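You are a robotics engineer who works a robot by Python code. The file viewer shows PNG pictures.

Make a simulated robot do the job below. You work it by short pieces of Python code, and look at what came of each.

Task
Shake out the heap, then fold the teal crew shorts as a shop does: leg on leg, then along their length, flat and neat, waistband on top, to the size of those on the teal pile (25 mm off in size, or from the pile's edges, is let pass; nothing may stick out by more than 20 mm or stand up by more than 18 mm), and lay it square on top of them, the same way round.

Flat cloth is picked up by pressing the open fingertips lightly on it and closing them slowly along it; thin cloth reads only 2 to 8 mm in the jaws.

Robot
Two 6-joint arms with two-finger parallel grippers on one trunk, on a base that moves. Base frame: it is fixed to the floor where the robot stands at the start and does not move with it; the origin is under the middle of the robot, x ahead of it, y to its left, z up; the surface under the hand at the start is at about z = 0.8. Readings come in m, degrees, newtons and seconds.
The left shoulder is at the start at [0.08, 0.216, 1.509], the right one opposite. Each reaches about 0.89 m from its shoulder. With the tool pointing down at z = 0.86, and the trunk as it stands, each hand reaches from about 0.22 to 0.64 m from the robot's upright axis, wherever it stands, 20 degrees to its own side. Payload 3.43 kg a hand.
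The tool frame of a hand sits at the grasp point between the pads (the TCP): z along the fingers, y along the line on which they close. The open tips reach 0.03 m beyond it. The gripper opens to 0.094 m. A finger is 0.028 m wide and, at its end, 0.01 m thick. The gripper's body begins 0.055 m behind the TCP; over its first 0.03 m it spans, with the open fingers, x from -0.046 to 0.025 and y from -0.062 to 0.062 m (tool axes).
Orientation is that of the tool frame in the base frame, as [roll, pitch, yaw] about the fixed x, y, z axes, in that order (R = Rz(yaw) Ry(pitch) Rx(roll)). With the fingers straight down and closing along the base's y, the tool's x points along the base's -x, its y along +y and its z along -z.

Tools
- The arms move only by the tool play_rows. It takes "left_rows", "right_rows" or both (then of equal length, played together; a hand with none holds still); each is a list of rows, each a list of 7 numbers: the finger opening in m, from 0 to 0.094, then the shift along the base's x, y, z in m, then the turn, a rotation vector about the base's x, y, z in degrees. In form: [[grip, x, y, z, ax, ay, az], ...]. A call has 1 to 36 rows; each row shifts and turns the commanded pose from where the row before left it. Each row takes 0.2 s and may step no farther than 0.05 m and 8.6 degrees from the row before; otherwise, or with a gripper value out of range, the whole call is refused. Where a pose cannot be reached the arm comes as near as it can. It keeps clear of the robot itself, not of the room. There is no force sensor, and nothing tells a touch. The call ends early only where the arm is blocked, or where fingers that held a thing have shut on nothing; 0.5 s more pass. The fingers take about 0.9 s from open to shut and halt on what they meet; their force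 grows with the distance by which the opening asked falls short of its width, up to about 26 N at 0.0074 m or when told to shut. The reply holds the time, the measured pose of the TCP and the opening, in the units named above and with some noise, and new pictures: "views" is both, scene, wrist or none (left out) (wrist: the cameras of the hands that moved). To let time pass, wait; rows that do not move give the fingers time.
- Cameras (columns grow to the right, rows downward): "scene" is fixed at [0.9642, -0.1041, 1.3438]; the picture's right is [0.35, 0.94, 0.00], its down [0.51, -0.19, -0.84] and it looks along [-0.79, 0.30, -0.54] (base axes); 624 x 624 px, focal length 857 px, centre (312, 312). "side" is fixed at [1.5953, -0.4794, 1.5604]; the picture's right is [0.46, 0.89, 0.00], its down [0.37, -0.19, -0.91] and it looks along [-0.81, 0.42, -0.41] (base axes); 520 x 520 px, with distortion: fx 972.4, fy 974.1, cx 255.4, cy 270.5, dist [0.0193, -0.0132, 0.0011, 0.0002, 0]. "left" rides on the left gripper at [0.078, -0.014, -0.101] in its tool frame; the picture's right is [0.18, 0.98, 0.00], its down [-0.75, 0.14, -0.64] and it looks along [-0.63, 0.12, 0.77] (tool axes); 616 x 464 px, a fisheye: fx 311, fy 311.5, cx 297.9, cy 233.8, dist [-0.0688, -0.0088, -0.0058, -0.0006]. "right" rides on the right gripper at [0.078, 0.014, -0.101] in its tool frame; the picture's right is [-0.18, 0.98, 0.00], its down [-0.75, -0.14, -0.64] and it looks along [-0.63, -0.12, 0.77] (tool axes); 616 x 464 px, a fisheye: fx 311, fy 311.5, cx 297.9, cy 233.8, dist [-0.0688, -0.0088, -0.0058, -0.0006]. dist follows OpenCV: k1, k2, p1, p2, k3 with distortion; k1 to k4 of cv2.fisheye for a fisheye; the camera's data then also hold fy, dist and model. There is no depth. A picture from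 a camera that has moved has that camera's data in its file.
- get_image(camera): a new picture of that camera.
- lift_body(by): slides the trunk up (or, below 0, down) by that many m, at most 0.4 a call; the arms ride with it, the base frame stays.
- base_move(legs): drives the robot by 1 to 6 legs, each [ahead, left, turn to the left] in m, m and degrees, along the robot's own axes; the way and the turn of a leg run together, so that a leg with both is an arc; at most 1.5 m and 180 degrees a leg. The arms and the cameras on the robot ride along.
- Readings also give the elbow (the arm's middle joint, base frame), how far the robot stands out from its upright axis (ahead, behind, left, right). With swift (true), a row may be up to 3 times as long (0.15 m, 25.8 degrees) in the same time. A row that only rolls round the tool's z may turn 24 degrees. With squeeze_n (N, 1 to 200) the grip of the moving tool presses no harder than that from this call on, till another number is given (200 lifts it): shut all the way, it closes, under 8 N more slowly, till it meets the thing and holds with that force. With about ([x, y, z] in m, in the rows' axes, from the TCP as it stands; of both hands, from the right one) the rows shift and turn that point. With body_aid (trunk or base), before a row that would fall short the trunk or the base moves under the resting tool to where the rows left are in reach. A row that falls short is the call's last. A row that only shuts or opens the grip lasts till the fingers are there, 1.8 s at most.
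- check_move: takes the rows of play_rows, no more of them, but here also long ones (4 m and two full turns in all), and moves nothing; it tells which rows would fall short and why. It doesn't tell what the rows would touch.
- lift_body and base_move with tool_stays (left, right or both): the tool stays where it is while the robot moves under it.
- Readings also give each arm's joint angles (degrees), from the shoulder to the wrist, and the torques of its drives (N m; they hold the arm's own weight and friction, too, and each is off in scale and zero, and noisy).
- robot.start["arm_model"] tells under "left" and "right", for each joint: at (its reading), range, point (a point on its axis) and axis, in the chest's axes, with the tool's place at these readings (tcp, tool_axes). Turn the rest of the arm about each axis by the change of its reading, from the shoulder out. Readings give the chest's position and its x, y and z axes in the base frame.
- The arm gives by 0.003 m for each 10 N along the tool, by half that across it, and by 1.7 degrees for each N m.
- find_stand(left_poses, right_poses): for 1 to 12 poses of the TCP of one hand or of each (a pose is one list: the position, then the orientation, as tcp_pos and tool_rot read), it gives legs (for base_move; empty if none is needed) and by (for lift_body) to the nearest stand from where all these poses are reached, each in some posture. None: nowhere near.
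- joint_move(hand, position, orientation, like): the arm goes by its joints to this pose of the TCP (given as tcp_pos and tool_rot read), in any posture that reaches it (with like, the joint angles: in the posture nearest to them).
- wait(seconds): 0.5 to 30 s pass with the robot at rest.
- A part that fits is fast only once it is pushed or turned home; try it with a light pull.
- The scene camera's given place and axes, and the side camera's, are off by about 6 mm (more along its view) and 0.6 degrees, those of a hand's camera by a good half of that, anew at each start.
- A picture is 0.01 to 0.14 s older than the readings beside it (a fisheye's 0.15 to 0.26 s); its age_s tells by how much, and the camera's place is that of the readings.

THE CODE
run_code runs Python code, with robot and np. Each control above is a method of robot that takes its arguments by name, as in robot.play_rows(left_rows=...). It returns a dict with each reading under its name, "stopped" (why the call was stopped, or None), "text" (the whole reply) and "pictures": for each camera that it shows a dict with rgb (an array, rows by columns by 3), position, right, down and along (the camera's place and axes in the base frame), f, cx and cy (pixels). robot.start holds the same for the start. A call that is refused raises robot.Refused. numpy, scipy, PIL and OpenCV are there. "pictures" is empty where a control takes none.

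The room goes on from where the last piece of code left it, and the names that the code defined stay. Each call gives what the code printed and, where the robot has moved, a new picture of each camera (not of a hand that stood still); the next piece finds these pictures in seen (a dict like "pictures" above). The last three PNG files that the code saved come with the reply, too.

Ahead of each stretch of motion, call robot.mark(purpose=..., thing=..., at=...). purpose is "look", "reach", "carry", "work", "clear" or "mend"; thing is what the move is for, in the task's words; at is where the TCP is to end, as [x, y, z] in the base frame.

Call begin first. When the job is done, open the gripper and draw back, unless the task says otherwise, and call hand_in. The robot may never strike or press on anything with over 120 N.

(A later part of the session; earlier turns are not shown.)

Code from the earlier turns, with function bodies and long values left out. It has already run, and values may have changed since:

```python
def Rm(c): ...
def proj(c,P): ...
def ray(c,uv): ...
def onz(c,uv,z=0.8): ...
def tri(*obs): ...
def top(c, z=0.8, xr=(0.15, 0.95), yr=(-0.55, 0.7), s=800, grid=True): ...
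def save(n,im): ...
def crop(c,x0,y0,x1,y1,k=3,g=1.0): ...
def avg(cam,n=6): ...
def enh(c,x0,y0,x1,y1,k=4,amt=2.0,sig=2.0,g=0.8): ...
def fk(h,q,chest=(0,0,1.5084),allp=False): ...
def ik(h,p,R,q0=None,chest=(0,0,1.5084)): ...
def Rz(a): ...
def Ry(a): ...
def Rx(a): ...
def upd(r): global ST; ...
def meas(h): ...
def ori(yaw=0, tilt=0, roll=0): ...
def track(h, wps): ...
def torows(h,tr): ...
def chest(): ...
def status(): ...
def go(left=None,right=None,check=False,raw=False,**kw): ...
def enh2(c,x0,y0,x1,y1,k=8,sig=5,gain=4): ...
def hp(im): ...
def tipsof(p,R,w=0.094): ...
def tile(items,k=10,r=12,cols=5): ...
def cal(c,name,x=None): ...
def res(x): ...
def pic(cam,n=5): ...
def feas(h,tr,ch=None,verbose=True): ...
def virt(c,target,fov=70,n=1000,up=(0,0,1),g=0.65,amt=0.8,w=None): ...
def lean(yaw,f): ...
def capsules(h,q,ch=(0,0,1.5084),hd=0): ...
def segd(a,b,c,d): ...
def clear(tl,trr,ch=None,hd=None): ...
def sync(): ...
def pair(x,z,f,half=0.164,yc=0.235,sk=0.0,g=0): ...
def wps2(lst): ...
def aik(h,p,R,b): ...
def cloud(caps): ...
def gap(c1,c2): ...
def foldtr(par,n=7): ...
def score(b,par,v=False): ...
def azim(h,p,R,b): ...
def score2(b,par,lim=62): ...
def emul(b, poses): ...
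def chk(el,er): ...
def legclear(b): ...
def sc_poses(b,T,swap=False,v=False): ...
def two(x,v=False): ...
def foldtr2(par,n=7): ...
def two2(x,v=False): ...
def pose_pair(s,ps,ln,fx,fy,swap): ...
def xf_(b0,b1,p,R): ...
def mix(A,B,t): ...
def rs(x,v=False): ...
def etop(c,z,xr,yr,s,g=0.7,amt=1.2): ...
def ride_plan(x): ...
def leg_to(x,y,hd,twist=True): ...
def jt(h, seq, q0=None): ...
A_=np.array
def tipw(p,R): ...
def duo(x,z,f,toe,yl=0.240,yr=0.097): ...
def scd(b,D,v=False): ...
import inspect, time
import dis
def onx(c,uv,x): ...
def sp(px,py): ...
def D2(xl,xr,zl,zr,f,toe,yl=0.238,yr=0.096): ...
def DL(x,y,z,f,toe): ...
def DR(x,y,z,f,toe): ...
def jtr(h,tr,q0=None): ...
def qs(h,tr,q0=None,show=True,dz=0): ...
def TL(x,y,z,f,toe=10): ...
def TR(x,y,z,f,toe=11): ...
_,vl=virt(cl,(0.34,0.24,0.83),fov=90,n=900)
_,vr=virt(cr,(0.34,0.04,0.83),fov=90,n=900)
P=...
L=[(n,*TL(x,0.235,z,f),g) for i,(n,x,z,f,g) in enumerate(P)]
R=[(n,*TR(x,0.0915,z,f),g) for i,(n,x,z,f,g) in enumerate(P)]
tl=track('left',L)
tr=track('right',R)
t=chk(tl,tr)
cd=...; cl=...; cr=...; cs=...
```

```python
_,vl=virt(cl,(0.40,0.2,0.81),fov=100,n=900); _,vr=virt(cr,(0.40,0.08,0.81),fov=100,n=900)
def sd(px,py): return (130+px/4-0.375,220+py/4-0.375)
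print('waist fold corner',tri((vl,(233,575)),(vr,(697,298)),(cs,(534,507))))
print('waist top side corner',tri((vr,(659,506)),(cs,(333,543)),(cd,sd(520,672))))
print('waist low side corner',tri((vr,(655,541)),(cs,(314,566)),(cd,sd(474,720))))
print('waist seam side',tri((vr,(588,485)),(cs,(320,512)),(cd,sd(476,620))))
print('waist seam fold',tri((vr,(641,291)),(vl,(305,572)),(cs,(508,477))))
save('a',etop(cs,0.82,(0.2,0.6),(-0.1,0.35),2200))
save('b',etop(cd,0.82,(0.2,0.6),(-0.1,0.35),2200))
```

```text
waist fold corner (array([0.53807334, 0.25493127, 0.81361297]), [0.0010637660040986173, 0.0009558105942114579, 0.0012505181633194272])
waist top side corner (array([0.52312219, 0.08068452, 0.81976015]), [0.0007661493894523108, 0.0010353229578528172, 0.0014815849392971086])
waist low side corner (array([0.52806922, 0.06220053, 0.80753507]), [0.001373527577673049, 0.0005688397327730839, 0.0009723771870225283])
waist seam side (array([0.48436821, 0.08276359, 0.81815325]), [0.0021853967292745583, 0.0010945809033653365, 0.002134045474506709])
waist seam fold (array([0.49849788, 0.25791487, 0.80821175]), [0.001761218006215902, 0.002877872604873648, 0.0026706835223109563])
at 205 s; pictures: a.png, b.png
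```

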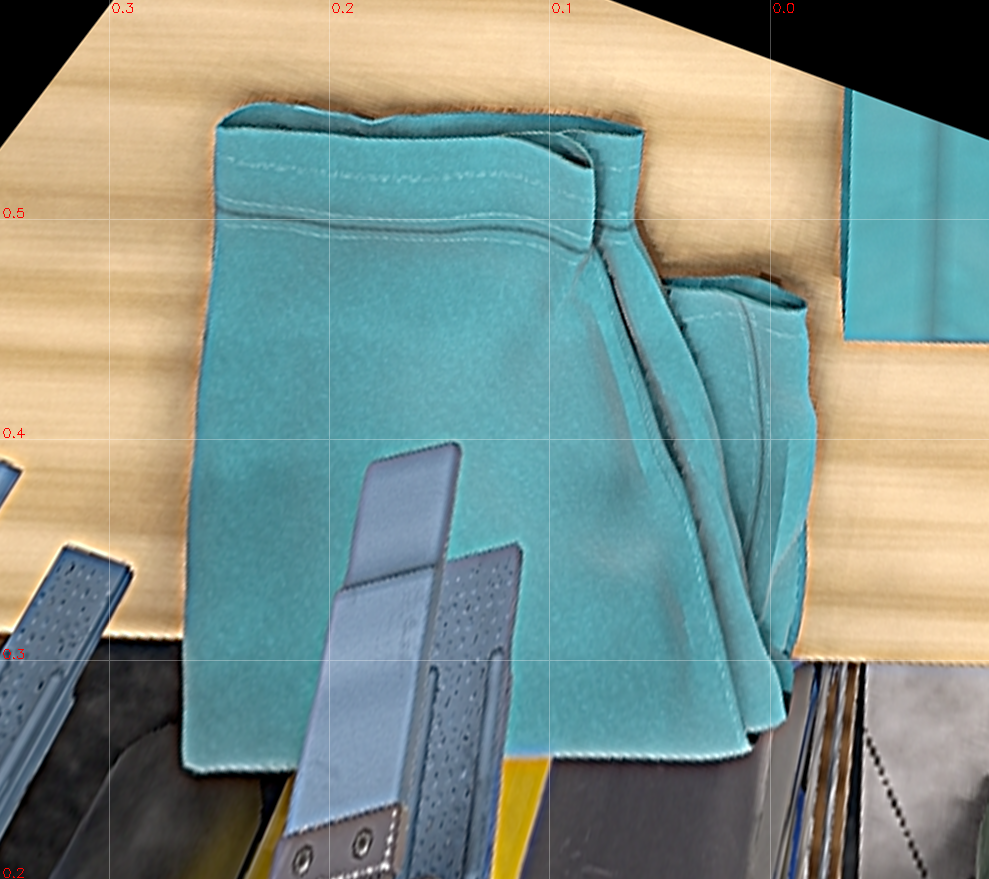

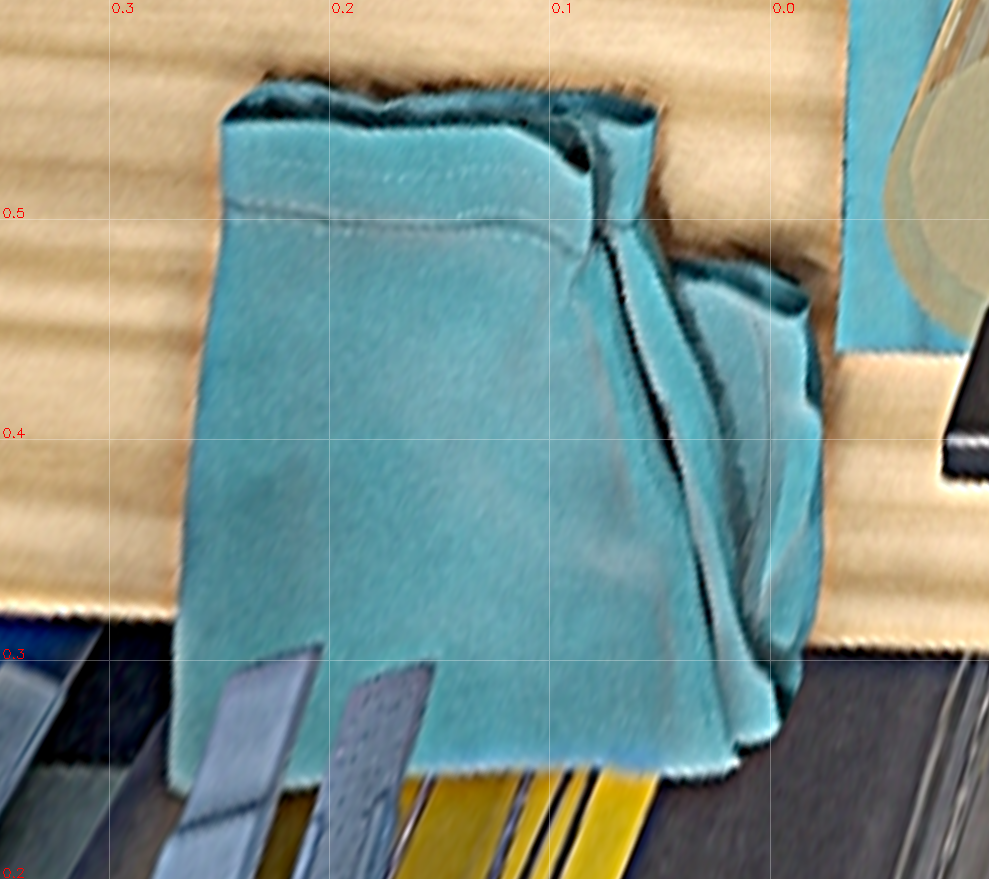

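```python
def form(c,psi,f,tl_,tr_,s=0.18):
    # c = centre between the fingertips
    Rl=Rz(psi)@duo(0.2,0.9,f,tl_)[0][1]; Rr=Rz(psi)@duo(0.2,0.9,f,tr_)[1][1]
    c=A_(c,dtype=float); d=Rz(psi)@A_([0,s/2,0])
    return (c+d-0.03*Rl[:,2],Rl),(c-d-0.03*Rr[:,2],Rr)
def score(b,D):
    m=9;g=9;az=-99
    for (pl,Rl),(pr,Rr) in D:
        a=aik('left',pl,Rl,b); c=aik('right',pr,Rr,b)
        m=min(m,a[0],c[0])
        if m<-0.01: return m,0,0
        g=min(g,gap(a[1],c[1])); az=max(az,azim('left',pl,Rl,b),azim('right',pr,Rr,b))
    return m,g,az
import itertools
res=[]
t0=time.time()
for tl_,tr_ in [(10,10),(20,0),(25,-10)]:
    D=[form((0.575,y,z),90,f,tl_,tr_) for y,z,f in [(-0.275,0.845,58),(-0.01,1.07,25),(-0.14,0.96,42),(-0.34,0.86,52)]]
    for bx,by,hd,dz in itertools.product([-0.02,0.03,0.08],[-0.5,-0.42,-0.34,-0.26],[0,10,20,30,40],[0,-0.06,-0.12]):
        b=[bx,by,hd,dz]; m,g,az=score(b,D)
        if m>0: res.append((round(m,3),round(g,3),round(az),tl_,tr_,b,round(legclear(b),3)))
print(time.time()-t0,len(res))
for r_ in sorted(res,key=lambda r:-min(r[0],r[1]*0.7,(58-r[2])*0.005))[:30]: print(r_)
```

```text
0.18456625938415527 35
(np.float64(0.004), np.float64(0.007), 59, 25, -10, [0.08, -0.34, 0, -0.06], np.float64(-0.063))
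(np.float64(0.003), np.float64(-0.02), 60, 25, -10, [0.08, -0.42, 10, -0.12], np.float64(-0.093))
(np.float64(0.009), np.float64(-0.028), 62, 25, -10, [0.03, -0.42, 20, -0.12], np.float64(-0.073))
(np.float64(0.003), np.float64(-0.036), 61, 25, -10, [0.03, -0.34, 10, -0.12], np.float64(-0.035))
(np.float64(0.004), np.float64(0.017), 64, 25, -10, [0.08, -0.5, 30, -0.06], np.float64(-0.119))
(np.float64(0.017), np.float64(-0.004), 64, 25, -10, [0.08, -0.5, 30, -0.12], np.float64(-0.119))
(np.float64(0.004), np.float64(0.011), 65, 20, 0, [0.08, -0.42, 20, -0.06], np.float64(-0.123))
(np.float64(0.005), np.float64(0.011), 65, 20, 0, [0.08, -0.34, 10, -0.06], np.float64(-0.075))
(np.float64(0.004), np.float64(-0.033), 65, 25, -10, [-0.02, -0.42, 30, -0.12], np.float64(-0.038))
(np.float64(0.028), np.float64(-0.002), 66, 25, -10, [0.08, -0.42, 20, -0.06], np.float64(-0.123))
(np.float64(0.011), np.float64(-0.031), 66, 25, -10, [0.08, -0.42, 20, -0.12], np.float64(-0.123))
(np.float64(0.019), np.float64(-0.008), 66, 25, -10, [0.08, -0.34, 10, -0.06], np.float64(-0.075))
(np.float64(0.003), np.float64(-0.022), 67, 20, 0, [0.03, -0.5, 40, -0.12], np.float64(-0.105))
(np.float64(0.001), np.float64(0.005), 67, 25, -10, [0.03, -0.5, 40, -0.06], np.float64(-0.105))
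(np.float64(0.027), np.float64(-0.023), 67, 25, -10, [0.03, -0.5, 40, -0.12], np.float64(-0.105))
(np.float64(0.005), np.float64(-0.034), 68, 10, 10, [0.08, -0.5, 40, -0.12], np.float64(-0.142))
(np.float64(0.014), np.float64(-0.039), 68, 20, 0, [0.03, -0.42, 30, -0.12], np.float64(-0.083))
(np.float64(0.008), np.float64(-0.049), 68, 25, -10, [0.03, -0.34, 20, -0.12], np.float64(-0.037))
(np.float64(0.027), np.float64(-0.042), 69, 25, -10, [0.03, -0.42, 30, -0.12], np.float64(-0.083))
(np.float64(0.022), np.float64(0.008), 70, 20, 0, [0.08, -0.5, 40, -0.06], np.float64(-0.142))
(np.float64(0.025), np.float64(-0.022), 70, 20, 0, [0.08, -0.5, 40, -0.12], np.float64(-0.142))
(np.float64(0.032), np.float64(0.004), 70, 25, -10, [0.08, -0.5, 40, -0.06], np.float64(-0.142))
(np.float64(0.037), np.float64(-0.019), 70, 25, -10, [0.08, -0.5, 40, -0.12], np.float64(-0.142))
(np.float64(0.014), np.float64(-0.004), 71, 20, 0, [0.08, -0.42, 30, -0.06], np.float64(-0.114))
(np.float64(0.004), np.float64(-0.048), 71, 20, 0, [0.08, -0.42, 30, -0.12], np.float64(-0.114))
(np.float64(0.024), np.float64(-0.013), 72, 25, -10, [0.08, -0.42, 30, -0.06], np.float64(-0.114))
(np.float64(0.018), np.float64(-0.044), 72, 25, -10, [0.08, -0.42, 30, -0.12], np.float64(-0.114))
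(np.float64(0.001), np.float64(-0.058), 73, 25, -10, [0.08, -0.34, 20, -0.12], np.float64(-0.061))
(np.float64(0.004), np.float64(-0.055), 74, 20, 0, [0.03, -0.42, 40, -0.12], np.float64(-0.067))
(np.float64(0.016), np.float64(-0.054), 75, 25, -10, [0.03, -0.42, 40, -0.12], np.float64(-0.067))
at 205 s; pictures: none, as the robot has not moved
```

```python
dis.dis(legclear)
dis.dis(azim)
print(robot.start['text'][:3000])
```

```text
2           RESUME                   0

  3           BUILD_LIST               0
              STORE_FAST               1 (out)

  4           LOAD_CONST               1 (0.325)
              LOAD_CONST               2 (0.475)
              BUILD_LIST               2
              LOAD_CONST               3 (0.28)
              LOAD_CONST               4 (-0.55)
              BUILD_LIST               2
              LOAD_CONST               5 (0.835)
              LOAD_CONST               6 (0.455)
              BUILD_LIST               2
              BUILD_TUPLE              3
              GET_ITER
      L1:     FOR_ITER               193 (to L2)
              STORE_FAST               2 (leg)

  5           LOAD_GLOBAL              1 (Rz + NULL)
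              LOAD_FAST                0 (b)
              LOAD_CONST               7 (2)
              BINARY_SUBSCR
              CALL                     1
              LOAD_ATTR                2 (T)
              LOAD_GLOBAL              4 (np)
              LOAD_ATTR                7 (array + NULL|self)
              LOAD_FAST                2 (leg)
              LOAD_CONST               8 (0)
              BINARY_SUBSCR
              LOAD_FAST                0 (b)
              LOAD_CONST               8 (0)
              BINARY_SUBSCR
              BINARY_OP               10 (-)
              LOAD_FAST                2 (leg)
              LOAD_CONST               9 (1)
              BINARY_SUBSCR
              LOAD_FAST                0 (b)
              LOAD_CONST               9 (1)
              BINARY_SUBSCR
              BINARY_OP               10 (-)
              LOAD_CONST               8 (0)
              BUILD_LIST               3
              CALL                     1
              BINARY_OP                4 (@)
              STORE_FAST               3 (d)
              LOAD_GLOBAL              4 (np)
              LOAD_ATTR                7 (array + NULL|self)
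              LOAD_GLOBAL              9 (max + NULL)
              LOAD_FAST                3 (d)
              LOAD_CONST               8 (0)
              BINARY_SUBSCR
              LOAD_CONST              10 (0.125)
              BINARY_OP               10 (-)
              LOAD_CONST               8 (0)
              LOAD_CONST              11 (-0.21)
              LOAD_FAST                3 (d)
              LOAD_CONST               8 (0)
              BINARY_SUBSCR
              BINARY_OP               10 (-)
              CALL                     3
              LOAD_GLOBAL              9 (max + NULL)
              LOAD_GLOBAL             11 (abs + NULL)
              LOAD_FAST                3 (d)
              LOAD_CONST               9 (1)
              BINARY_SUBSCR
              CALL                     1
              LOAD_CONST              12 (0.185)
              BINARY_OP               10 (-)
              LOAD_CONST               8 (0)
              CALL                     2
              BUILD_LIST               2
              CALL                     1
              STORE_FAST               4 (e)

  6           LOAD_FAST                1 (out)
              LOAD_ATTR               13 (append + NULL|self)
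              LOAD_GLOBAL              4 (np)
              LOAD_ATTR               14 (linalg)
              LOAD_ATTR               17 (norm + NULL|self)
              LOAD_FAST                4 (e)
              CALL                     1
              LOAD_CONST              13 (0.12)
              BINARY_OP               10 (-)
              LOAD_CONST              14 (0.022)
              BINARY_OP               10 (-)
              CALL                     1
              POP_TOP
              JUMP_BACKWARD          195 (to L1)

  4   L2:     END_FOR
              POP_TOP

  7           LOAD_GLOBAL             19 (min + NULL)
              LOAD_FAST                1 (out)
              CALL                     1
              RETURN_VALUE
  2           RESUME                   0

  3           LOAD_GLOBAL              1 (Rz + NULL)
              LOAD_FAST                3 (b)
              LOAD_CONST               1 (2)
              BINARY_SUBSCR
              CALL                     1
              STORE_FAST_LOAD_FAST    64 (Rb, h)
              LOAD_CONST               2 ('left')
              COMPARE_OP              88 (bool(==))
              POP_JUMP_IF_FALSE        2 (to L1)
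              LOAD_CONST               3 (1)
              JUMP_FORWARD             1 (to L2)
      L1:     LOAD_CONST               4 (-1)
      L2:     STORE_FAST               5 (s)

  4           LOAD_FAST                4 (Rb)
              LOAD_ATTR                2 (T)
              LOAD_FAST                1 (p)
              LOAD_CONST               5 (0.205)
              LOAD_FAST                2 (R)
              LOAD_CONST               0 (None)
              LOAD_CONST               0 (None)
              BUILD_SLICE              2
              LOAD_CONST               1 (2)
              BUILD_TUPLE              2
              BINARY_SUBSCR
              BINARY_OP                5 (*)
              BINARY_OP               10 (-)
              LOAD_GLOBAL              4 (np)
              LOAD_ATTR                7 (array + NULL|self)
              LOAD_FAST                3 (b)
              LOAD_CONST               6 (0)
              BINARY_SUBSCR
              LOAD_FAST                3 (b)
              LOAD_CONST               3 (1)
              BINARY_SUBSCR
              LOAD_CONST               6 (0)
              BUILD_LIST               3
              CALL                     1
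              BINARY_OP               10 (-)
              BINARY_OP                4 (@)
              LOAD_GLOBAL              4 (np)
              LOAD_ATTR                7 (array + NULL|self)
              LOAD_CONST               7 (0.0796)
              LOAD_FAST                5 (s)
              LOAD_CONST               8 (0.2156)
              BINARY_OP                5 (*)
              LOAD_CONST               6 (0)
              BUILD_LIST               3
              CALL                     1
              BINARY_OP               10 (-)
              STORE_FAST_LOAD_FAST   101 (d, s)
              UNARY_NEGATIVE
              LOAD_GLOBAL              4 (np)
              LOAD_ATTR                9 (degrees + NULL|self)
              LOAD_GLOBAL              4 (np)
              LOAD_ATTR               11 (arctan2 + NULL|self)
              LOAD_FAST                6 (d)
              LOAD_CONST               3 (1)
              BINARY_SUBSCR
              LOAD_FAST                6 (d)
              LOAD_CONST               6 (0)
              BINARY_SUBSCR
              CALL                     2
              CALL                     1
              BINARY_OP                5 (*)
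              RETURN_VALUE
t: 0.0
left_tcp_pos: [0.45, 0.3027, 1.0123]
left_tool_rot: [180.0, 0.0, -180.0]
left_grip_width: 0.0939
left_joint angles: [13.2, 4.8, 0.0, 103.9, 0.0, -108.8, -13.2]
left_joint torques: [0.27, 7.47, -0.45, 4.56, -0.01, -0.05, 0.01]
left_elbow: [0.146, 0.231, 1.151]
right_tcp_pos: [0.524, -0.0912, 1.0689]
right_tool_rot: [-180.0, 0.0, 179.9]
right_grip_width: 0.0939
right_joint angles: [-15.6, 19.4, 0.0, 94.5, 0.0, -113.9, 15.7]
right_joint torques: [0.68, 9.92, -0.12, 9.94, 0.1, -0.43, 0.05]
right_elbow: [0.23, -0.174, 1.179]
trunk travel left (down, up): [-0.84, 0.0]
robot x, y, heading: [-0.0001, 0.0011, 0.0]
stands out: [0.57, 0.33, 0.36, 0.3]
chest position: [0.0003, 0.0001, 1.5084]
chest axes: [[1.0, 0.0, -0.0002], [0.0, 1.0, 0.0], [0.0002, 0.0, 1.0]]
at 205 s; pictures: none, as the robot has not moved
```

```python
def sc1(b,d):
    (pl,Rl),(pr,Rr)=d
    a=aik('left',pl,Rl,b); c=aik('right',pr,Rr,b)
    m=min(a[0],c[0])
    if m<-0.005: return m*2-0.02,(m,0,0)
    g=gap(a[1],c[1]); az=max(azim('left',pl,Rl,b),azim('right',pr,Rr,b))
    return min(m*1.5,g,(56-az)*0.004),(round(m,3),round(g,3),round(az))
stages={'A':(-0.02,1.07,[10,20,30,40,50,60]),'B':(-0.14,0.96,[10,20,30,40,50,60]),'C':(-0.275,0.85,[10,20,30,40,50,60])}
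res=[]; t0=time.time()
for s_,(tl_,tr_) in itertools.product([0.17],[(10,10),(20,10),(20,0),(30,0),(30,-10),(30,10)]):
    F={k:[(f,form((0.57,y,z),90,f,tl_,tr_,s_)) for f in fs] for k,(y,z,fs) in stages.items()}
    for bx,by,hd in itertools.product([-0.06,-0.03,0,0.03,0.06,0.09],[-0.5,-0.44,-0.38,-0.32,-0.26,-0.2,-0.14],[-20,-10,0,10,20,30]):
        lc=legclear([bx,by,hd,0])
        if lc<0.01: continue
        for dz in [0,-0.06,-0.12,-0.18,-0.24]:
            b=[bx,by,hd,dz]; o={}
            for k in 'CBA':
                o[k]=max([(round(sc1(b,d)[0],3),f,sc1(b,d)[1]) for f,d in F[k]],key=lambda t:t[0])
                if k=='C' and o[k][0]<0: break
            if len(o)==3: res.append((tl_,tr_,b,round(lc,3),o))
print(time.time()-t0,len(res))
def sh(r): return str(r).replace('np.float64','')
for r_ in sorted(res,key=lambda r:-min(v[0] for v in r[4].values()))[:12]: print(sh(r_))
print()
for r_ in sorted(res,key=lambda r:-r[4]['C'][0])[:12]: print(sh(r_))
```

```text
12.100075244903564 289
(30, 0, [-0.06, -0.38, 30, -0.12], (0.015), {'C': ((0.03), 10, ((0.023), (0.034), 49)), 'B': ((0.045), 30, ((0.035), (0.045), 41)), 'A': ((0.042), 60, ((0.028), (0.067), 35))})
(30, -10, [-0.06, -0.38, 30, -0.06], (0.015), {'C': ((0.03), 10, ((0.023), (0.036), 49)), 'B': ((0.044), 20, ((0.033), (0.044), 37)), 'A': ((0.056), 50, ((0.039), (0.056), 33))})
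(30, -10, [-0.06, -0.38, 20, -0.12], (0.022), {'C': ((0.027), 10, ((0.022), (0.027), 41)), 'B': ((0.037), 30, ((0.031), (0.037), 32)), 'A': ((0.034), 60, ((0.023), (0.055), 26))})
(30, -10, [0.06, -0.26, -10, -0.06], (0.013), {'C': ((0.025), 10, ((0.022), (0.025), 42)), 'B': ((0.038), 10, ((0.026), (0.038), 41)), 'A': ((0.04), 50, ((0.031), (0.04), 39))})
(30, -10, [0.09, -0.26, -20, -0.06], (0.012), {'C': ((0.025), 20, ((0.017), (0.025), 44)), 'B': ((0.03), 20, ((0.03), (0.03), 47)), 'A': ((0.035), 60, ((0.026), (0.037), 47))})
(30, -10, [-0.06, -0.44, 20, -0.24], (0.019), {'C': ((0.026), 10, ((0.043), (0.026), 33)), 'B': ((0.048), 30, ((0.032), (0.052), 24)), 'A': ((0.023), 60, ((0.015), (0.07), 18))})
(30, -10, [-0.03, -0.32, 20, -0.06], (0.021), {'C': ((0.022), 10, ((0.033), (0.022), 49)), 'B': ((0.041), 10, ((0.035), (0.041), 32)), 'A': ((0.057), 30, ((0.04), (0.057), 25))})
(30, -10, [-0.03, -0.26, 10, -0.06], (0.06), {'C': ((0.022), 10, ((0.017), (0.022), 48)), 'B': ((0.027), 10, ((0.026), (0.027), 32)), 'A': ((0.041), 30, ((0.034), (0.041), 24))})
(30, 0, [-0.06, -0.32, 20, -0.12], (0.045), {'C': ((0.021), 20, ((0.014), (0.024), 51)), 'B': ((0.031), 30, ((0.024), (0.031), 40)), 'A': ((0.028), 60, ((0.018), (0.052), 34))})
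(30, 0, [0.06, -0.26, -10, -0.12], (0.013), {'C': ((0.02), 10, ((0.022), (0.02), 42)), 'B': ((0.037), 20, ((0.029), (0.037), 36)), 'A': ((0.034), 60, ((0.023), (0.049), 35))})
(30, -10, [-0.06, -0.32, 20, -0.06], (0.045), {'C': ((0.02), 20, ((0.014), (0.029), 51)), 'B': ((0.032), 20, ((0.025), (0.032), 36)), 'A': ((0.042), 50, ((0.032), (0.042), 31))})
(30, -10, [0, -0.32, 0, -0.12], (0.019), {'C': ((0.02), 10, ((0.022), (0.02), 36)), 'B': ((0.033), 20, ((0.022), (0.037), 31)), 'A': ((0.038), 60, ((0.025), (0.047), 31))})

(30, -10, [-0.03, -0.5, 10, -0.24], (0.03), {'C': ((0.039), 30, ((0.029), (0.039), 26)), 'B': ((0.017), 60, ((0.011), (0.062), 24)), 'A': ((-0.099), 60, ((-0.03933072272031435), 0, 0))})
(30, -10, [-0.06, -0.5, 20, -0.24], (0.035), {'C': ((0.038), 20, ((0.03), (0.038), 30)), 'B': ((0.038), 60, ((0.026), (0.054), 26)), 'A': ((-0.064), 60, ((-0.022090682268632866), 0, 0))})
(30, -10, [0, -0.5, 0, -0.24], (0.013), {'C': ((0.035), 50, ((0.024), (0.035), 27)), 'B': ((-0.004), 60, ((-0.003), (0.07), 35)), 'A': ((-0.131), 60, ((-0.055365749516156026), 0, 0))})
(30, -10, [-0.06, -0.44, 20, -0.18], (0.019), {'C': ((0.034), 10, ((0.023), (0.034), 33)), 'B': ((0.045), 40, ((0.03), (0.046), 28)), 'A': ((0.008), 60, ((0.005), (0.07), 18))})
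(30, -10, [-0.03, -0.44, 10, -0.18], (0.019), {'C': ((0.034), 20, ((0.024), (0.034), 30)), 'B': ((0.033), 50, ((0.022), (0.049), 23)), 'A': ((-0.041), 60, ((-0.010706185720135597), 0, 0))})
(30, -10, [-0.03, -0.44, 10, -0.24], (0.019), {'C': ((0.034), 10, ((0.03), (0.034), 25)), 'B': ((0.047), 50, ((0.039), (0.047), 23)), 'A': ((-0.001), 60, ((-0.001), (0.073), 28))})
(30, 0, [-0.06, -0.44, 20, -0.24], (0.019), {'C': ((0.033), 20, ((0.024), (0.033), 37)), 'B': ((0.032), 60, ((0.021), (0.051), 34)), 'A': ((-0.051), 60, ((-0.015523368555247496), 0, 0))})
(30, 0, [-0.03, -0.44, 10, -0.24], (0.019), {'C': ((0.033), 30, ((0.022), (0.033), 35)), 'B': ((0.014), 60, ((0.009), (0.062), 26)), 'A': ((-0.082), 60, ((-0.031023056306048957), 0, 0))})
(30, -10, [-0.06, -0.5, 20, -0.18], (0.035), {'C': ((0.033), 40, ((0.022), (0.036), 38)), 'B': ((0.008), 50, ((0.005), (0.065), 23)), 'A': ((-0.083), 60, ((-0.03168244594458425), 0, 0))})
(30, -10, [0, -0.44, 0, -0.24], (0.013), {'C': ((0.031), 20, ((0.032), (0.031), 29)), 'B': ((0.042), 60, ((0.028), (0.047), 31)), 'A': ((-0.053), 60, ((-0.016265234016835994), 0, 0))})
(30, 0, [-0.06, -0.38, 30, -0.12], (0.015), {'C': ((0.03), 10, ((0.023), (0.034), 49)), 'B': ((0.045), 30, ((0.035), (0.045), 41)), 'A': ((0.042), 60, ((0.028), (0.067), 35))})
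(30, -10, [-0.06, -0.38, 30, -0.06], (0.015), {'C': ((0.03), 10, ((0.023), (0.036), 49)), 'B': ((0.044), 20, ((0.033), (0.044), 37)), 'A': ((0.056), 50, ((0.039), (0.056), 33))})
at 205 s; pictures: none, as the robot has not moved
```

```python
path=[(0.0,1.07),(-0.05,1.015),(-0.105,0.965),(-0.17,0.915),(-0.23,0.875),(-0.265,0.86),(-0.305,0.865),(-0.31,0.93)]
fs=[0,10,20,30,40,50,60]
res=[]; t0=time.time()
for s_,(tl_,tr_) in itertools.product([0.175,0.19],[(25,-5),(30,0),(30,-10),(35,-5)]):
    cx=0.475+s_/2
    F=[[(f,form((cx,y,z),90,f,tl_,tr_,s_)) for f in fs] for (y,z) in path]
    for bx,by,hd in itertools.product([-0.075,-0.06,-0.045,-0.03,-0.015,0,0.03,0.06],[-0.44,-0.41,-0.38,-0.35,-0.32,-0.29,-0.26],[-10,0,10,15,20,25,30]):
        lc=legclear([bx,by,hd,0])
        if lc<0.02 or lc>0.05: continue
        for dz in [-0.06,-0.09,-0.12,-0.15]:
            b=[bx,by,hd,dz]; o={}
            for k in [5,6,0,2,4,7]:
                c=[(sc1(b,d),f) for f,d in F[k] if (k!=5 or f>=10)]
                m=max(c,key=lambda t:t[0][0]); o[k]=(round(m[0][0],3),m[1],m[0][1])
                if o[k][0]<0.012: break
            else: res.append((s_,tl_,tr_,b,round(lc,3),o))
    if time.time()-t0>100: break
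print(time.time()-t0,len(res))
for r_ in sorted(res,key=lambda r:-min(v[0] for v in r[5].values()))[:14]: print(sh(r_))
```

```text
8.315944910049438 12
(0.175, 35, -5, [-0.06, -0.35, 25, -0.06], (0.029), {5: ((0.018), 20, ((0.014), (0.062), 52)), 6: ((0.02), 0, ((0.013), (0.061), 49)), 0: ((0.023), 50, ((0.015), (0.088), 29)), 2: ((0.028), 40, ((0.018), (0.072), 39)), 4: ((0.02), 30, ((0.014), (0.064), 51)), 7: ((0.017), 0, ((0.047), (0.017), 49))})
(0.175, 35, -5, [-0.075, -0.38, 30, -0.09], (0.028), {5: ((0.028), 10, ((0.018), (0.057), 48)), 6: ((0.03), 0, ((0.022), (0.047), 48)), 0: ((0.025), 60, ((0.017), (0.087), 32)), 2: ((0.036), 40, ((0.024), (0.069), 39)), 4: ((0.033), 20, ((0.022), (0.055), 47)), 7: ((0.015), 0, ((0.053), (0.015), 49))})
(0.175, 35, -5, [-0.06, -0.38, 20, -0.15], (0.022), {5: ((0.037), 10, ((0.025), (0.045), 40)), 6: ((0.036), 0, ((0.028), (0.036), 41)), 0: ((0.015), 60, ((0.01), (0.09), 22)), 2: ((0.039), 50, ((0.026), (0.065), 34)), 4: ((0.042), 20, ((0.028), (0.046), 40)), 7: ((0.018), 0, ((0.04), (0.018), 42))})
(0.175, 35, -5, [-0.045, -0.35, 15, -0.12], (0.023), {5: ((0.038), 20, ((0.025), (0.038), 45)), 6: ((0.032), 0, ((0.021), (0.041), 42)), 0: ((0.015), 60, ((0.01), (0.087), 22)), 2: ((0.031), 50, ((0.021), (0.064), 35)), 4: ((0.037), 30, ((0.025), (0.042), 44)), 7: ((0.015), 0, ((0.049), (0.015), 42))})
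(0.19, 35, -5, [-0.075, -0.38, 30, -0.12], (0.028), {5: ((0.031), 10, ((0.021), (0.05), 48)), 6: ((0.03), 0, ((0.024), (0.041), 48)), 0: ((0.022), 60, ((0.014), (0.091), 32)), 2: ((0.036), 40, ((0.024), (0.068), 39)), 4: ((0.034), 20, ((0.024), (0.049), 47)), 7: ((0.015), 0, ((0.05), (0.015), 49))})
(0.175, 35, -5, [-0.03, -0.32, 15, -0.06], (0.022), {5: ((0.022), 20, ((0.015), (0.06), 49)), 6: ((0.023), 10, ((0.024), (0.043), 50)), 0: ((0.025), 50, ((0.017), (0.086), 24)), 2: ((0.029), 40, ((0.02), (0.07), 37)), 4: ((0.021), 30, ((0.014), (0.062), 49)), 7: ((0.014), 0, ((0.048), (0.014), 47))})
(0.175, 35, -5, [-0.075, -0.38, 25, -0.12], (0.031), {5: ((0.034), 20, ((0.025), (0.04), 48)), 6: ((0.03), 0, ((0.02), (0.043), 45)), 0: ((0.013), 60, ((0.008), (0.089), 27)), 2: ((0.029), 50, ((0.019), (0.066), 38)), 4: ((0.036), 30, ((0.024), (0.044), 47)), 7: ((0.016), 0, ((0.048), (0.016), 45))})
(0.19, 30, -10, [-0.075, -0.38, 30, -0.06], (0.028), {5: ((0.018), 20, ((0.012), (0.047), 51)), 6: ((0.018), 10, ((0.02), (0.033), 52)), 0: ((0.013), 50, ((0.009), (0.072), 30)), 2: ((0.021), 40, ((0.014), (0.057), 40)), 4: ((0.016), 30, ((0.011), (0.048), 51)), 7: ((0.013), 0, ((0.044), (0.013), 48))})
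(0.19, 35, -5, [-0.06, -0.35, 25, -0.09], (0.029), {5: ((0.019), 10, ((0.012), (0.062), 48)), 6: ((0.025), 0, ((0.016), (0.051), 49)), 0: ((0.02), 60, ((0.013), (0.089), 31)), 2: ((0.029), 40, ((0.019), (0.069), 39)), 4: ((0.024), 20, ((0.016), (0.059), 48)), 7: ((0.013), 0, ((0.047), (0.013), 49))})
(0.19, 35, -5, [-0.03, -0.32, 20, -0.06], (0.021), {5: ((0.021), 10, ((0.014), (0.067), 49)), 6: ((0.023), 0, ((0.019), (0.056), 50)), 0: ((0.035), 50, ((0.023), (0.089), 29)), 2: ((0.037), 40, ((0.025), (0.068), 41)), 4: ((0.027), 20, ((0.018), (0.063), 49)), 7: ((0.013), 0, ((0.052), (0.013), 51))})
(0.175, 35, -5, [-0.03, -0.32, 10, -0.09], (0.028), {5: ((0.022), 20, ((0.015), (0.051), 46)), 6: ((0.034), 10, ((0.022), (0.035), 47)), 0: ((0.012), 60, ((0.008), (0.084), 22)), 2: ((0.022), 40, ((0.015), (0.068), 32)), 4: ((0.021), 30, ((0.014), (0.054), 45)), 7: ((0.012), 0, ((0.043), (0.012), 43))})
(0.19, 35, -5, [-0.06, -0.35, 30, -0.06], (0.031), {5: ((0.017), 10, ((0.012), (0.069), 52)), 6: ((0.014), 0, ((0.017), (0.058), 52)), 0: ((0.032), 50, ((0.021), (0.09), 33)), 2: ((0.034), 40, ((0.023), (0.07), 43)), 4: ((0.018), 20, ((0.016), (0.065), 51)), 7: ((0.012), 0, ((0.05), (0.014), 53))})
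at 205 s; pictures: none, as the robot has not moved
```

```python
path=[(-0.015,1.065),(-0.055,1.015),(-0.105,0.965),(-0.17,0.915),(-0.23,0.875),(-0.265,0.86),(-0.305,0.865),(-0.305,0.90)]
def poses_of(v):
    bx,by,hd,dz,s_,tl_,tr_,f0,f2,f5,f6=v
    fsch=[f0,(f0+f2)/2,f2,f2+(f5-f2)*0.42,f2+(f5-f2)*0.8,f5,f6,f6-3]
    return [bx,by,hd,dz],[form((0.475+s_/2,y,z),90,f,tl_,tr_,s_) for (y,z),f in zip(path,fsch)]
lo=A_([-0.1,-0.5,0,-0.2,0.18,20,-8,30,25,15,0]); hi=A_([0.05,-0.2,40,0,0.2,32,5,60,50,35,20])
def obj(v):
    b,D=poses_of(v)
    return min(min(sc1(b,d)[0] for d in D),legclear(b))
rng=np.random.default_rng(0)
best=A_([-0.06,-0.36,24,-0.09,0.18,32,-5,55,40,17,3]); bo=obj(best); sg=0.08
for it in range(3500):
    v=np.clip(best+rng.normal(size=11)*(hi-lo)*sg*rng.choice([1,0.3,0.1]),lo,hi); o=obj(v)
    if o>bo: best,bo=v,o
print(np.round(best,3),bo)
b,D=poses_of(best)
for d in D: print(sh(sc1(b,d)))
print(legclear(b))
```

```text
[-0.066 -0.365 25.997 -0.088  0.18  31.928 -5.218 52.87  42.261 16.839
  0.357] 0.02733292364476031
((0.02832446585538917), ((0.019), (0.073), 31))
((0.0291853216513554), ((0.019), (0.067), 35))
((0.030244645235491197), ((0.02), (0.06), 39))
((0.031203888775484856), ((0.021), (0.051), 43))
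((0.027480621198063326), ((0.018), (0.048), 47))
((0.028038033791271802), ((0.019), (0.044), 49))
((0.02733292364476031), ((0.018), (0.042), 47))
((0.02739983298604473), ((0.03), (0.027), 46))
0.027351706080332015
at 205 s; pictures: none, as the robot has not moved
```

```python
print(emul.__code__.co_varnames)
dis.dis(emul)
```

```text
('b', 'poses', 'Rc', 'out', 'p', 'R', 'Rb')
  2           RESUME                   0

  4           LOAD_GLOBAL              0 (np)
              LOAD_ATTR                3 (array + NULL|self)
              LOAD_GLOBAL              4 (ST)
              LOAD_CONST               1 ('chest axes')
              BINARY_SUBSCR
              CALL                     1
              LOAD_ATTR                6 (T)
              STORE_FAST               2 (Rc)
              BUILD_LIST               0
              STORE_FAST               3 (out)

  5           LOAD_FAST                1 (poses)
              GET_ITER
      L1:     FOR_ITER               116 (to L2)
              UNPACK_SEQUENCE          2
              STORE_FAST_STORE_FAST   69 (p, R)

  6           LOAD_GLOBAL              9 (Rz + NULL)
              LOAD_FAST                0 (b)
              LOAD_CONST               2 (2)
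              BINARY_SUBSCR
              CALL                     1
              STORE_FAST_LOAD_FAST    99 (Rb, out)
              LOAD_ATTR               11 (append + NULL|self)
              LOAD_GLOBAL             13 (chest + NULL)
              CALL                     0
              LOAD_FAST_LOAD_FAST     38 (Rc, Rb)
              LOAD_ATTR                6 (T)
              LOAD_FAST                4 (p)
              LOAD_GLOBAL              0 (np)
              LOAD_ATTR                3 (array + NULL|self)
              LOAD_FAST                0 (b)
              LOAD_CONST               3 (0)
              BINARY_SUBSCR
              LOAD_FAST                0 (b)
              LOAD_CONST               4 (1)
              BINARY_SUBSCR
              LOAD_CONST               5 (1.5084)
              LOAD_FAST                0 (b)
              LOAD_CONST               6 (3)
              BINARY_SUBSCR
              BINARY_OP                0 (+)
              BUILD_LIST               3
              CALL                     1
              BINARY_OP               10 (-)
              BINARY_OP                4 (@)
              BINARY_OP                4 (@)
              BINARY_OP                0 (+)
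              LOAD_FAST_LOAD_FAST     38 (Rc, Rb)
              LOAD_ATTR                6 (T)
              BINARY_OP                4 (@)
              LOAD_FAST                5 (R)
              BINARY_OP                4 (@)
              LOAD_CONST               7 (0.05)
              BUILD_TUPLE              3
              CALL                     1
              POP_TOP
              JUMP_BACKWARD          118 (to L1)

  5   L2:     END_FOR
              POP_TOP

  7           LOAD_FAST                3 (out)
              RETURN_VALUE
at 205 s; pictures: none, as the robot has not moved
```

```python
for dz in [-0.09,-0.13,-0.2]:
  for f in [55,60,66]:
    seq=[form((0.40,0.142,0.95),0,28,25,5),form((0.25,0.142,0.92),0,45,32,5),form((0.24,0.142,0.81),0,f,32,5),form((0.274,0.142,0.81),0,f,32,-5)]
    o=[]
    for i,h in enumerate(['left','right']):
        tr_=[]
        for a,b2 in zip(seq[:-1],seq[1:]):
            for t in np.linspace(0,1,6)[1:]:
                p,R=mix(a[i],b2[i],t); tr_.append((p,R,0))
        q=qs(h,tr_,show=False,dz=dz); o.append((np.round(q[9]).astype(int).tolist(),np.round(q[-1]).astype(int).tolist()))
    print(dz,f,o)
```

```text
-0.09 55 [([-5, -28, 0, 95, 71, -30, -155], [-4, -24, 0, 93, 68, -31, -152]), ([-41, -29, 0, 100, -56, -35, -14], [-43, -21, 0, 95, -57, -48, -13])]
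-0.09 60 [([-5, -28, 0, 92, 85, -28, -172], [-4, -24, 0, 90, 81, -29, -168]), ([-44, -29, 0, 96, -70, -35, 0], [-46, -21, 0, 92, -67, -48, -3])]
-0.09 66 [([-7, -29, 0, 93, 85, -25, -172], [-5, -24, 0, 90, 84, -27, -172]), ([-47, -28, 0, 91, -85, -38, 16], [-48, -21, 0, 87, -78, -49, 9])]
-0.13 55 [([-5, -31, 0, 105, 61, -33, -144], [-4, -26, 0, 102, 59, -34, -141]), ([-41, -31, 0, 109, -49, -39, -23], [-43, -23, 0, 104, -53, -52, -21])]
-0.13 60 [([-5, -31, 0, 102, 73, -29, -158], [-4, -27, 0, 99, 69, -31, -154]), ([-44, -32, 0, 105, -62, -38, -10], [-46, -24, 0, 101, -62, -51, -11])]
-0.13 66 [([-6, -32, 0, 100, 85, -26, -172], [-4, -27, 0, 96, 85, -28, -172]), ([-47, -31, 0, 101, -77, -39, 5], [-48, -24, 0, 97, -73, -51, 0])]
-0.2 55 [([-5, -34, 0, 119, 48, -39, -128], [-4, -29, 0, 117, 47, -42, -126]), ([-41, -34, 0, 123, -40, -47, -35], [-43, -25, 0, 118, -46, -60, -32])]
-0.2 60 [([-5, -35, 0, 117, 56, -34, -139], [-4, -30, 0, 115, 54, -36, -136]), ([-44, -35, 0, 120, -51, -44, -24], [-46, -26, 0, 116, -54, -57, -24])]
-0.2 66 [([-6, -36, 0, 114, 70, -29, -155], [-4, -31, 0, 111, 66, -31, -151]), ([-47, -35, 0, 116, -64, -43, -11], [-48, -27, 0, 112, -64, -55, -14])]
at 205 s; pictures: none, as the robot has not moved
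```

```python
lo=A_([-0.1,-0.5,0,-0.125,0.18,20,-4,30,25,15,0]); hi=A_([0.05,-0.2,40,-0.125,0.2,32,5,60,50,35,20])
best=np.clip(best,lo,hi); bo=obj(best)
for it in range(3000):
    v=np.clip(best+rng.normal(size=11)*(hi-lo)*0.08*rng.choice([1,0.3,0.1]),lo,hi); o=obj(v)
    if o>bo: best,bo=v,o
print(np.round(best,3),bo)
b,D=poses_of(best)
for d in D: print(sh(sc1(b,d)))
bnow=[chest()[0],chest()[1],0.1,-0.125]
tl_,tr_=best[5],best[6]
pre=[form((0.40,0.142,0.97),0,35,25,5),form((0.258,0.142,0.815),0,60,tl_,tr_),form((0.28,0.142,0.815),0,60,tl_,tr_),form((0.248,0.142,0.82),0,60,tl_,tr_),form((0.33,0.142,0.95),0,52,tl_,tr_),form((0.40,0.142,1.09),0,52,tl_,tr_)]
el=emul(bnow,[d[0] for d in pre]); er=emul(bnow,[d[1] for d in pre]); print(chk(el,er))
for hgt in [1.10]:
    car=[form((0.475+0.09,-0.015,hgt),90,best[7],tl_,tr_)]+D
    print(sh(sc1(b,car[0])))
    el2=emul(b,[d[0] for d in car]); er2=emul(b,[d[1] for d in car]); print(chk(el2,er2))
```

```text
[-0.079 -0.395 30.71  -0.125  0.18  32.    -3.787 56.113 42.476 17.594
  0.   ] 0.02620471330293972
((0.02620471330293972), ((0.017), (0.078), 32))
((0.030200223644211988), ((0.02), (0.071), 35))
((0.03481266850054743), ((0.023), (0.06), 39))
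((0.03911746141171757), ((0.026), (0.048), 43))
((0.03622224764375321), ((0.026), (0.04), 47))
((0.02791549207588622), ((0.027), (0.033), 49))
((0.03487564524888545), ((0.024), (0.035), 47))
((0.02627634625566841), ((0.034), (0.026), 46))
every row is in reach
((0.03982283065958564), ((0.027), (0.077), 32))
every row is in reach
at 205 s; pictures: scene, side
```

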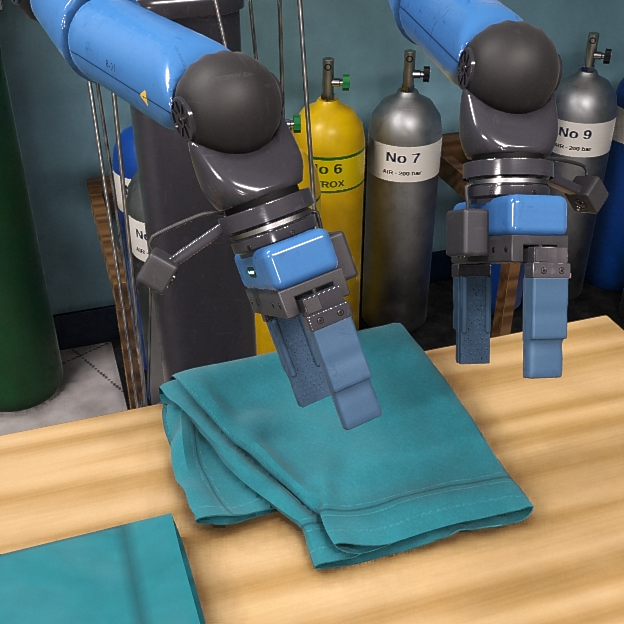

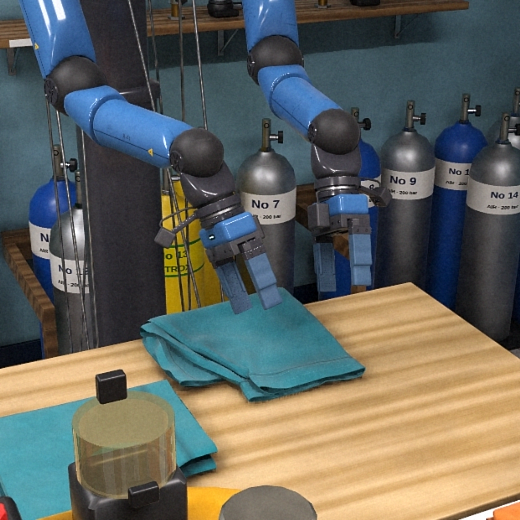

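```python
print('green tank foot',onz(cs,(20,410),0.0),onz(cs,(62,380),0.0))
TOL,TOR=32,-4
def FW(lst,s=0.18):
    L=[];R=[]
    for n,c,psi,f,g,*toe in lst:
        a,b2=form(c,psi,f,*(toe if toe else (TOL,TOR)),s); L.append((n,*a,g)); R.append((n,*b2,g))
    return L,R
sync()
L,R=FW([(5,(0.37,0.15,0.955),0,42,0.094,22,3),(6,(0.257,0.142,0.942),0,60,0.094)])
tl=track('left',L); tr=track('right',R)
print(feas('left',tl),feas('right',tr),clear(tl,tr))
t=chk(tl,tr); print(t)
if 'every row' in t:
    robot.mark(purpose='reach',thing='fold of the teal crew shorts',at=[0.255,0.248,0.83])
    go(left=L,right=R)
    cl=pic('left',4); cr=pic('right',4); cs=pic('scene',4); cd=pic('side',4)
    a,vl=virt(cl,(0.29,0.2,0.81),fov=80,n=900,g=0.55,amt=1.0); save('a',a)
    a,vr=virt(cr,(0.29,0.06,0.81),fov=80,n=900,g=0.55,amt=1.0); save('b',a)
```

```text
green tank foot [-0.82957456 -0.20103123  0.        ] [-0.91805654 -0.08989142  0.        ]
left worst 0.0 min [ -11.  -29.    0.   82.    8.  -60. -155.] max [ -5.  11.   0. 105.  71. -30. -84.] maxstep [ 1.  6.  0.  7. 13.  4. 14.]
right worst 0.0 min [-49. -26.   0.  82. -62. -61. -78.] max [-15.  11.   0. 107.   1. -47.  -9.] maxstep [ 6.  6.  0.  8.  9.  4. 11.]
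7.196726494185812e-12 1.057783916568187e-11 [0.11 0.12 0.13 0.14 0.14 0.14 0.14 0.14 0.14 0.14 0.14]
every row is in reach
left pos [0.2354 0.2483 0.9535] rot [116.1, 15.2, 61.5] grip 0.0939 err mm [ 0.4  0.4 -1.2] q [-5.6, -29.3, 0.0, 100.7, 71.5, -28.9, -155.8]
right pos [0.2324 0.0545 0.956 ] rot [-120.1, -1.7, -93.2] grip 0.0939 err mm [ 1.3  0.4 -1. ] q [-48.2, -26.6, 0.0, 103.2, -61.7, -51.2, -9.6]
t 208.4 chest [-0.1402, 0.1522, 1.5089] base [-0.1335, 0.1608, 0.1]
at 208 s; pictures: scene, right, left, side, a.png, b.png
```

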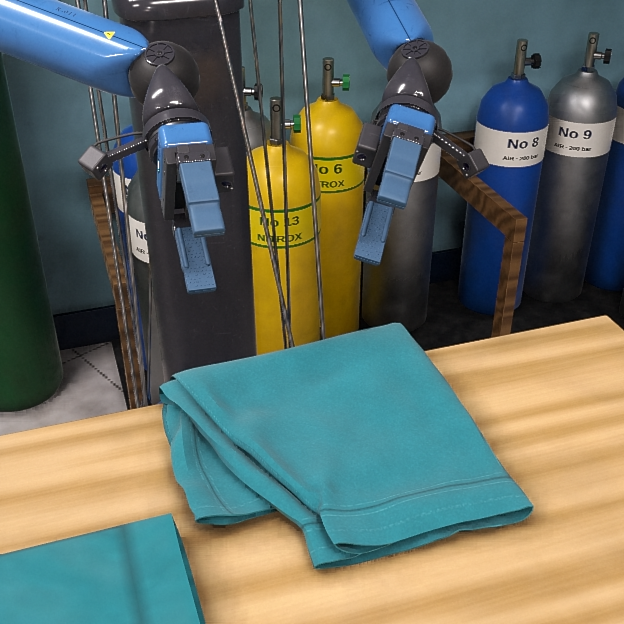

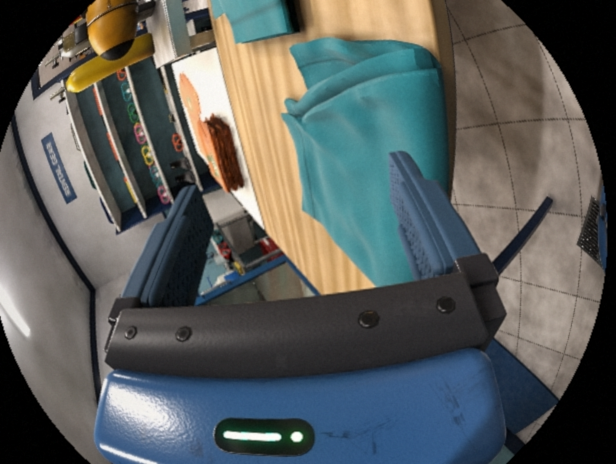

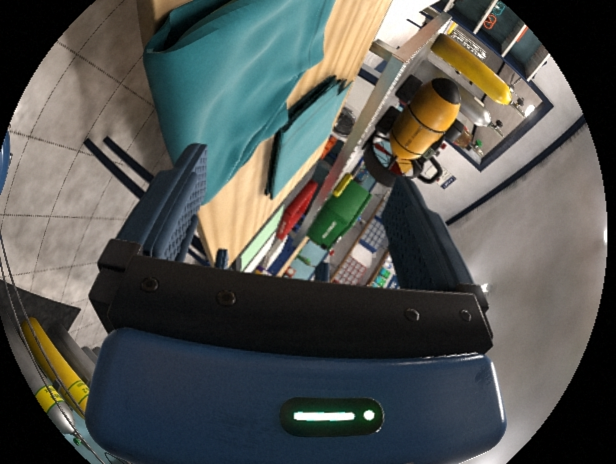

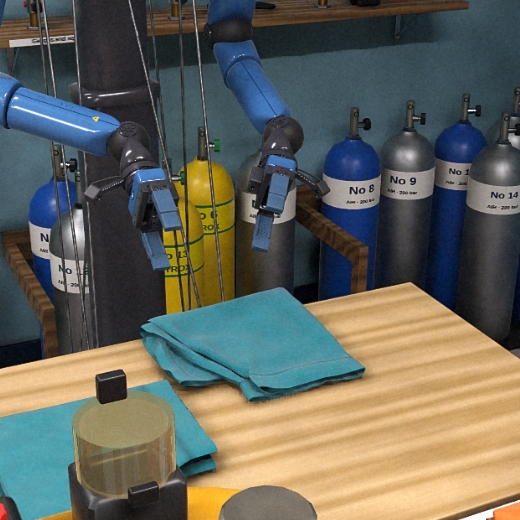

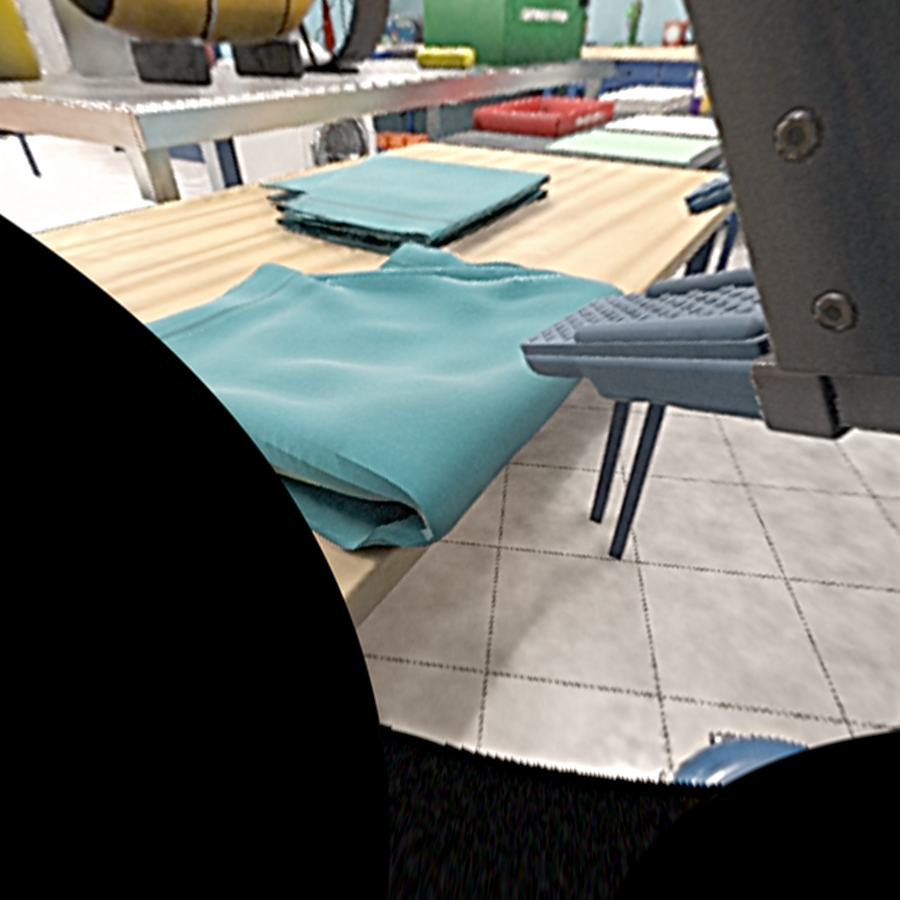

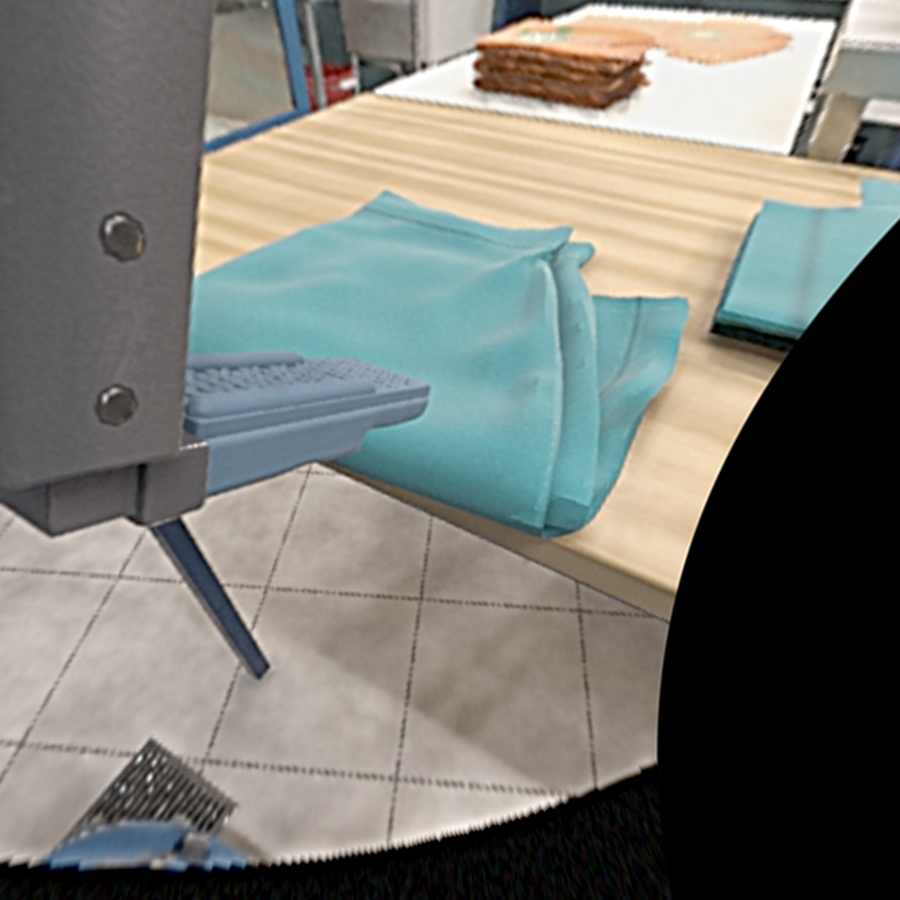

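```python
print('legs',onz(vl,(617,557),0),onz(vl,(596,521),0))
a,vp=virt(cl,(0.58,-0.17,0.82),fov=32,n=1100,g=0.7,amt=1.0); save('a',a)
a,vn=virt(cl,(0.28,0.25,0.815),fov=36,n=900,g=0.55,amt=1.0); save('b',a)
a,vm=virt(cr,(0.30,0.01,0.815),fov=45,n=900,g=0.55,amt=1.0); save('c',a)
```

```text
legs [ 0.27846795 -0.5324815   0.        ] [ 3.57985292e-01 -6.18531443e-01 -1.11022302e-16]
at 208 s; pictures: a.png, b.png, c.png
```

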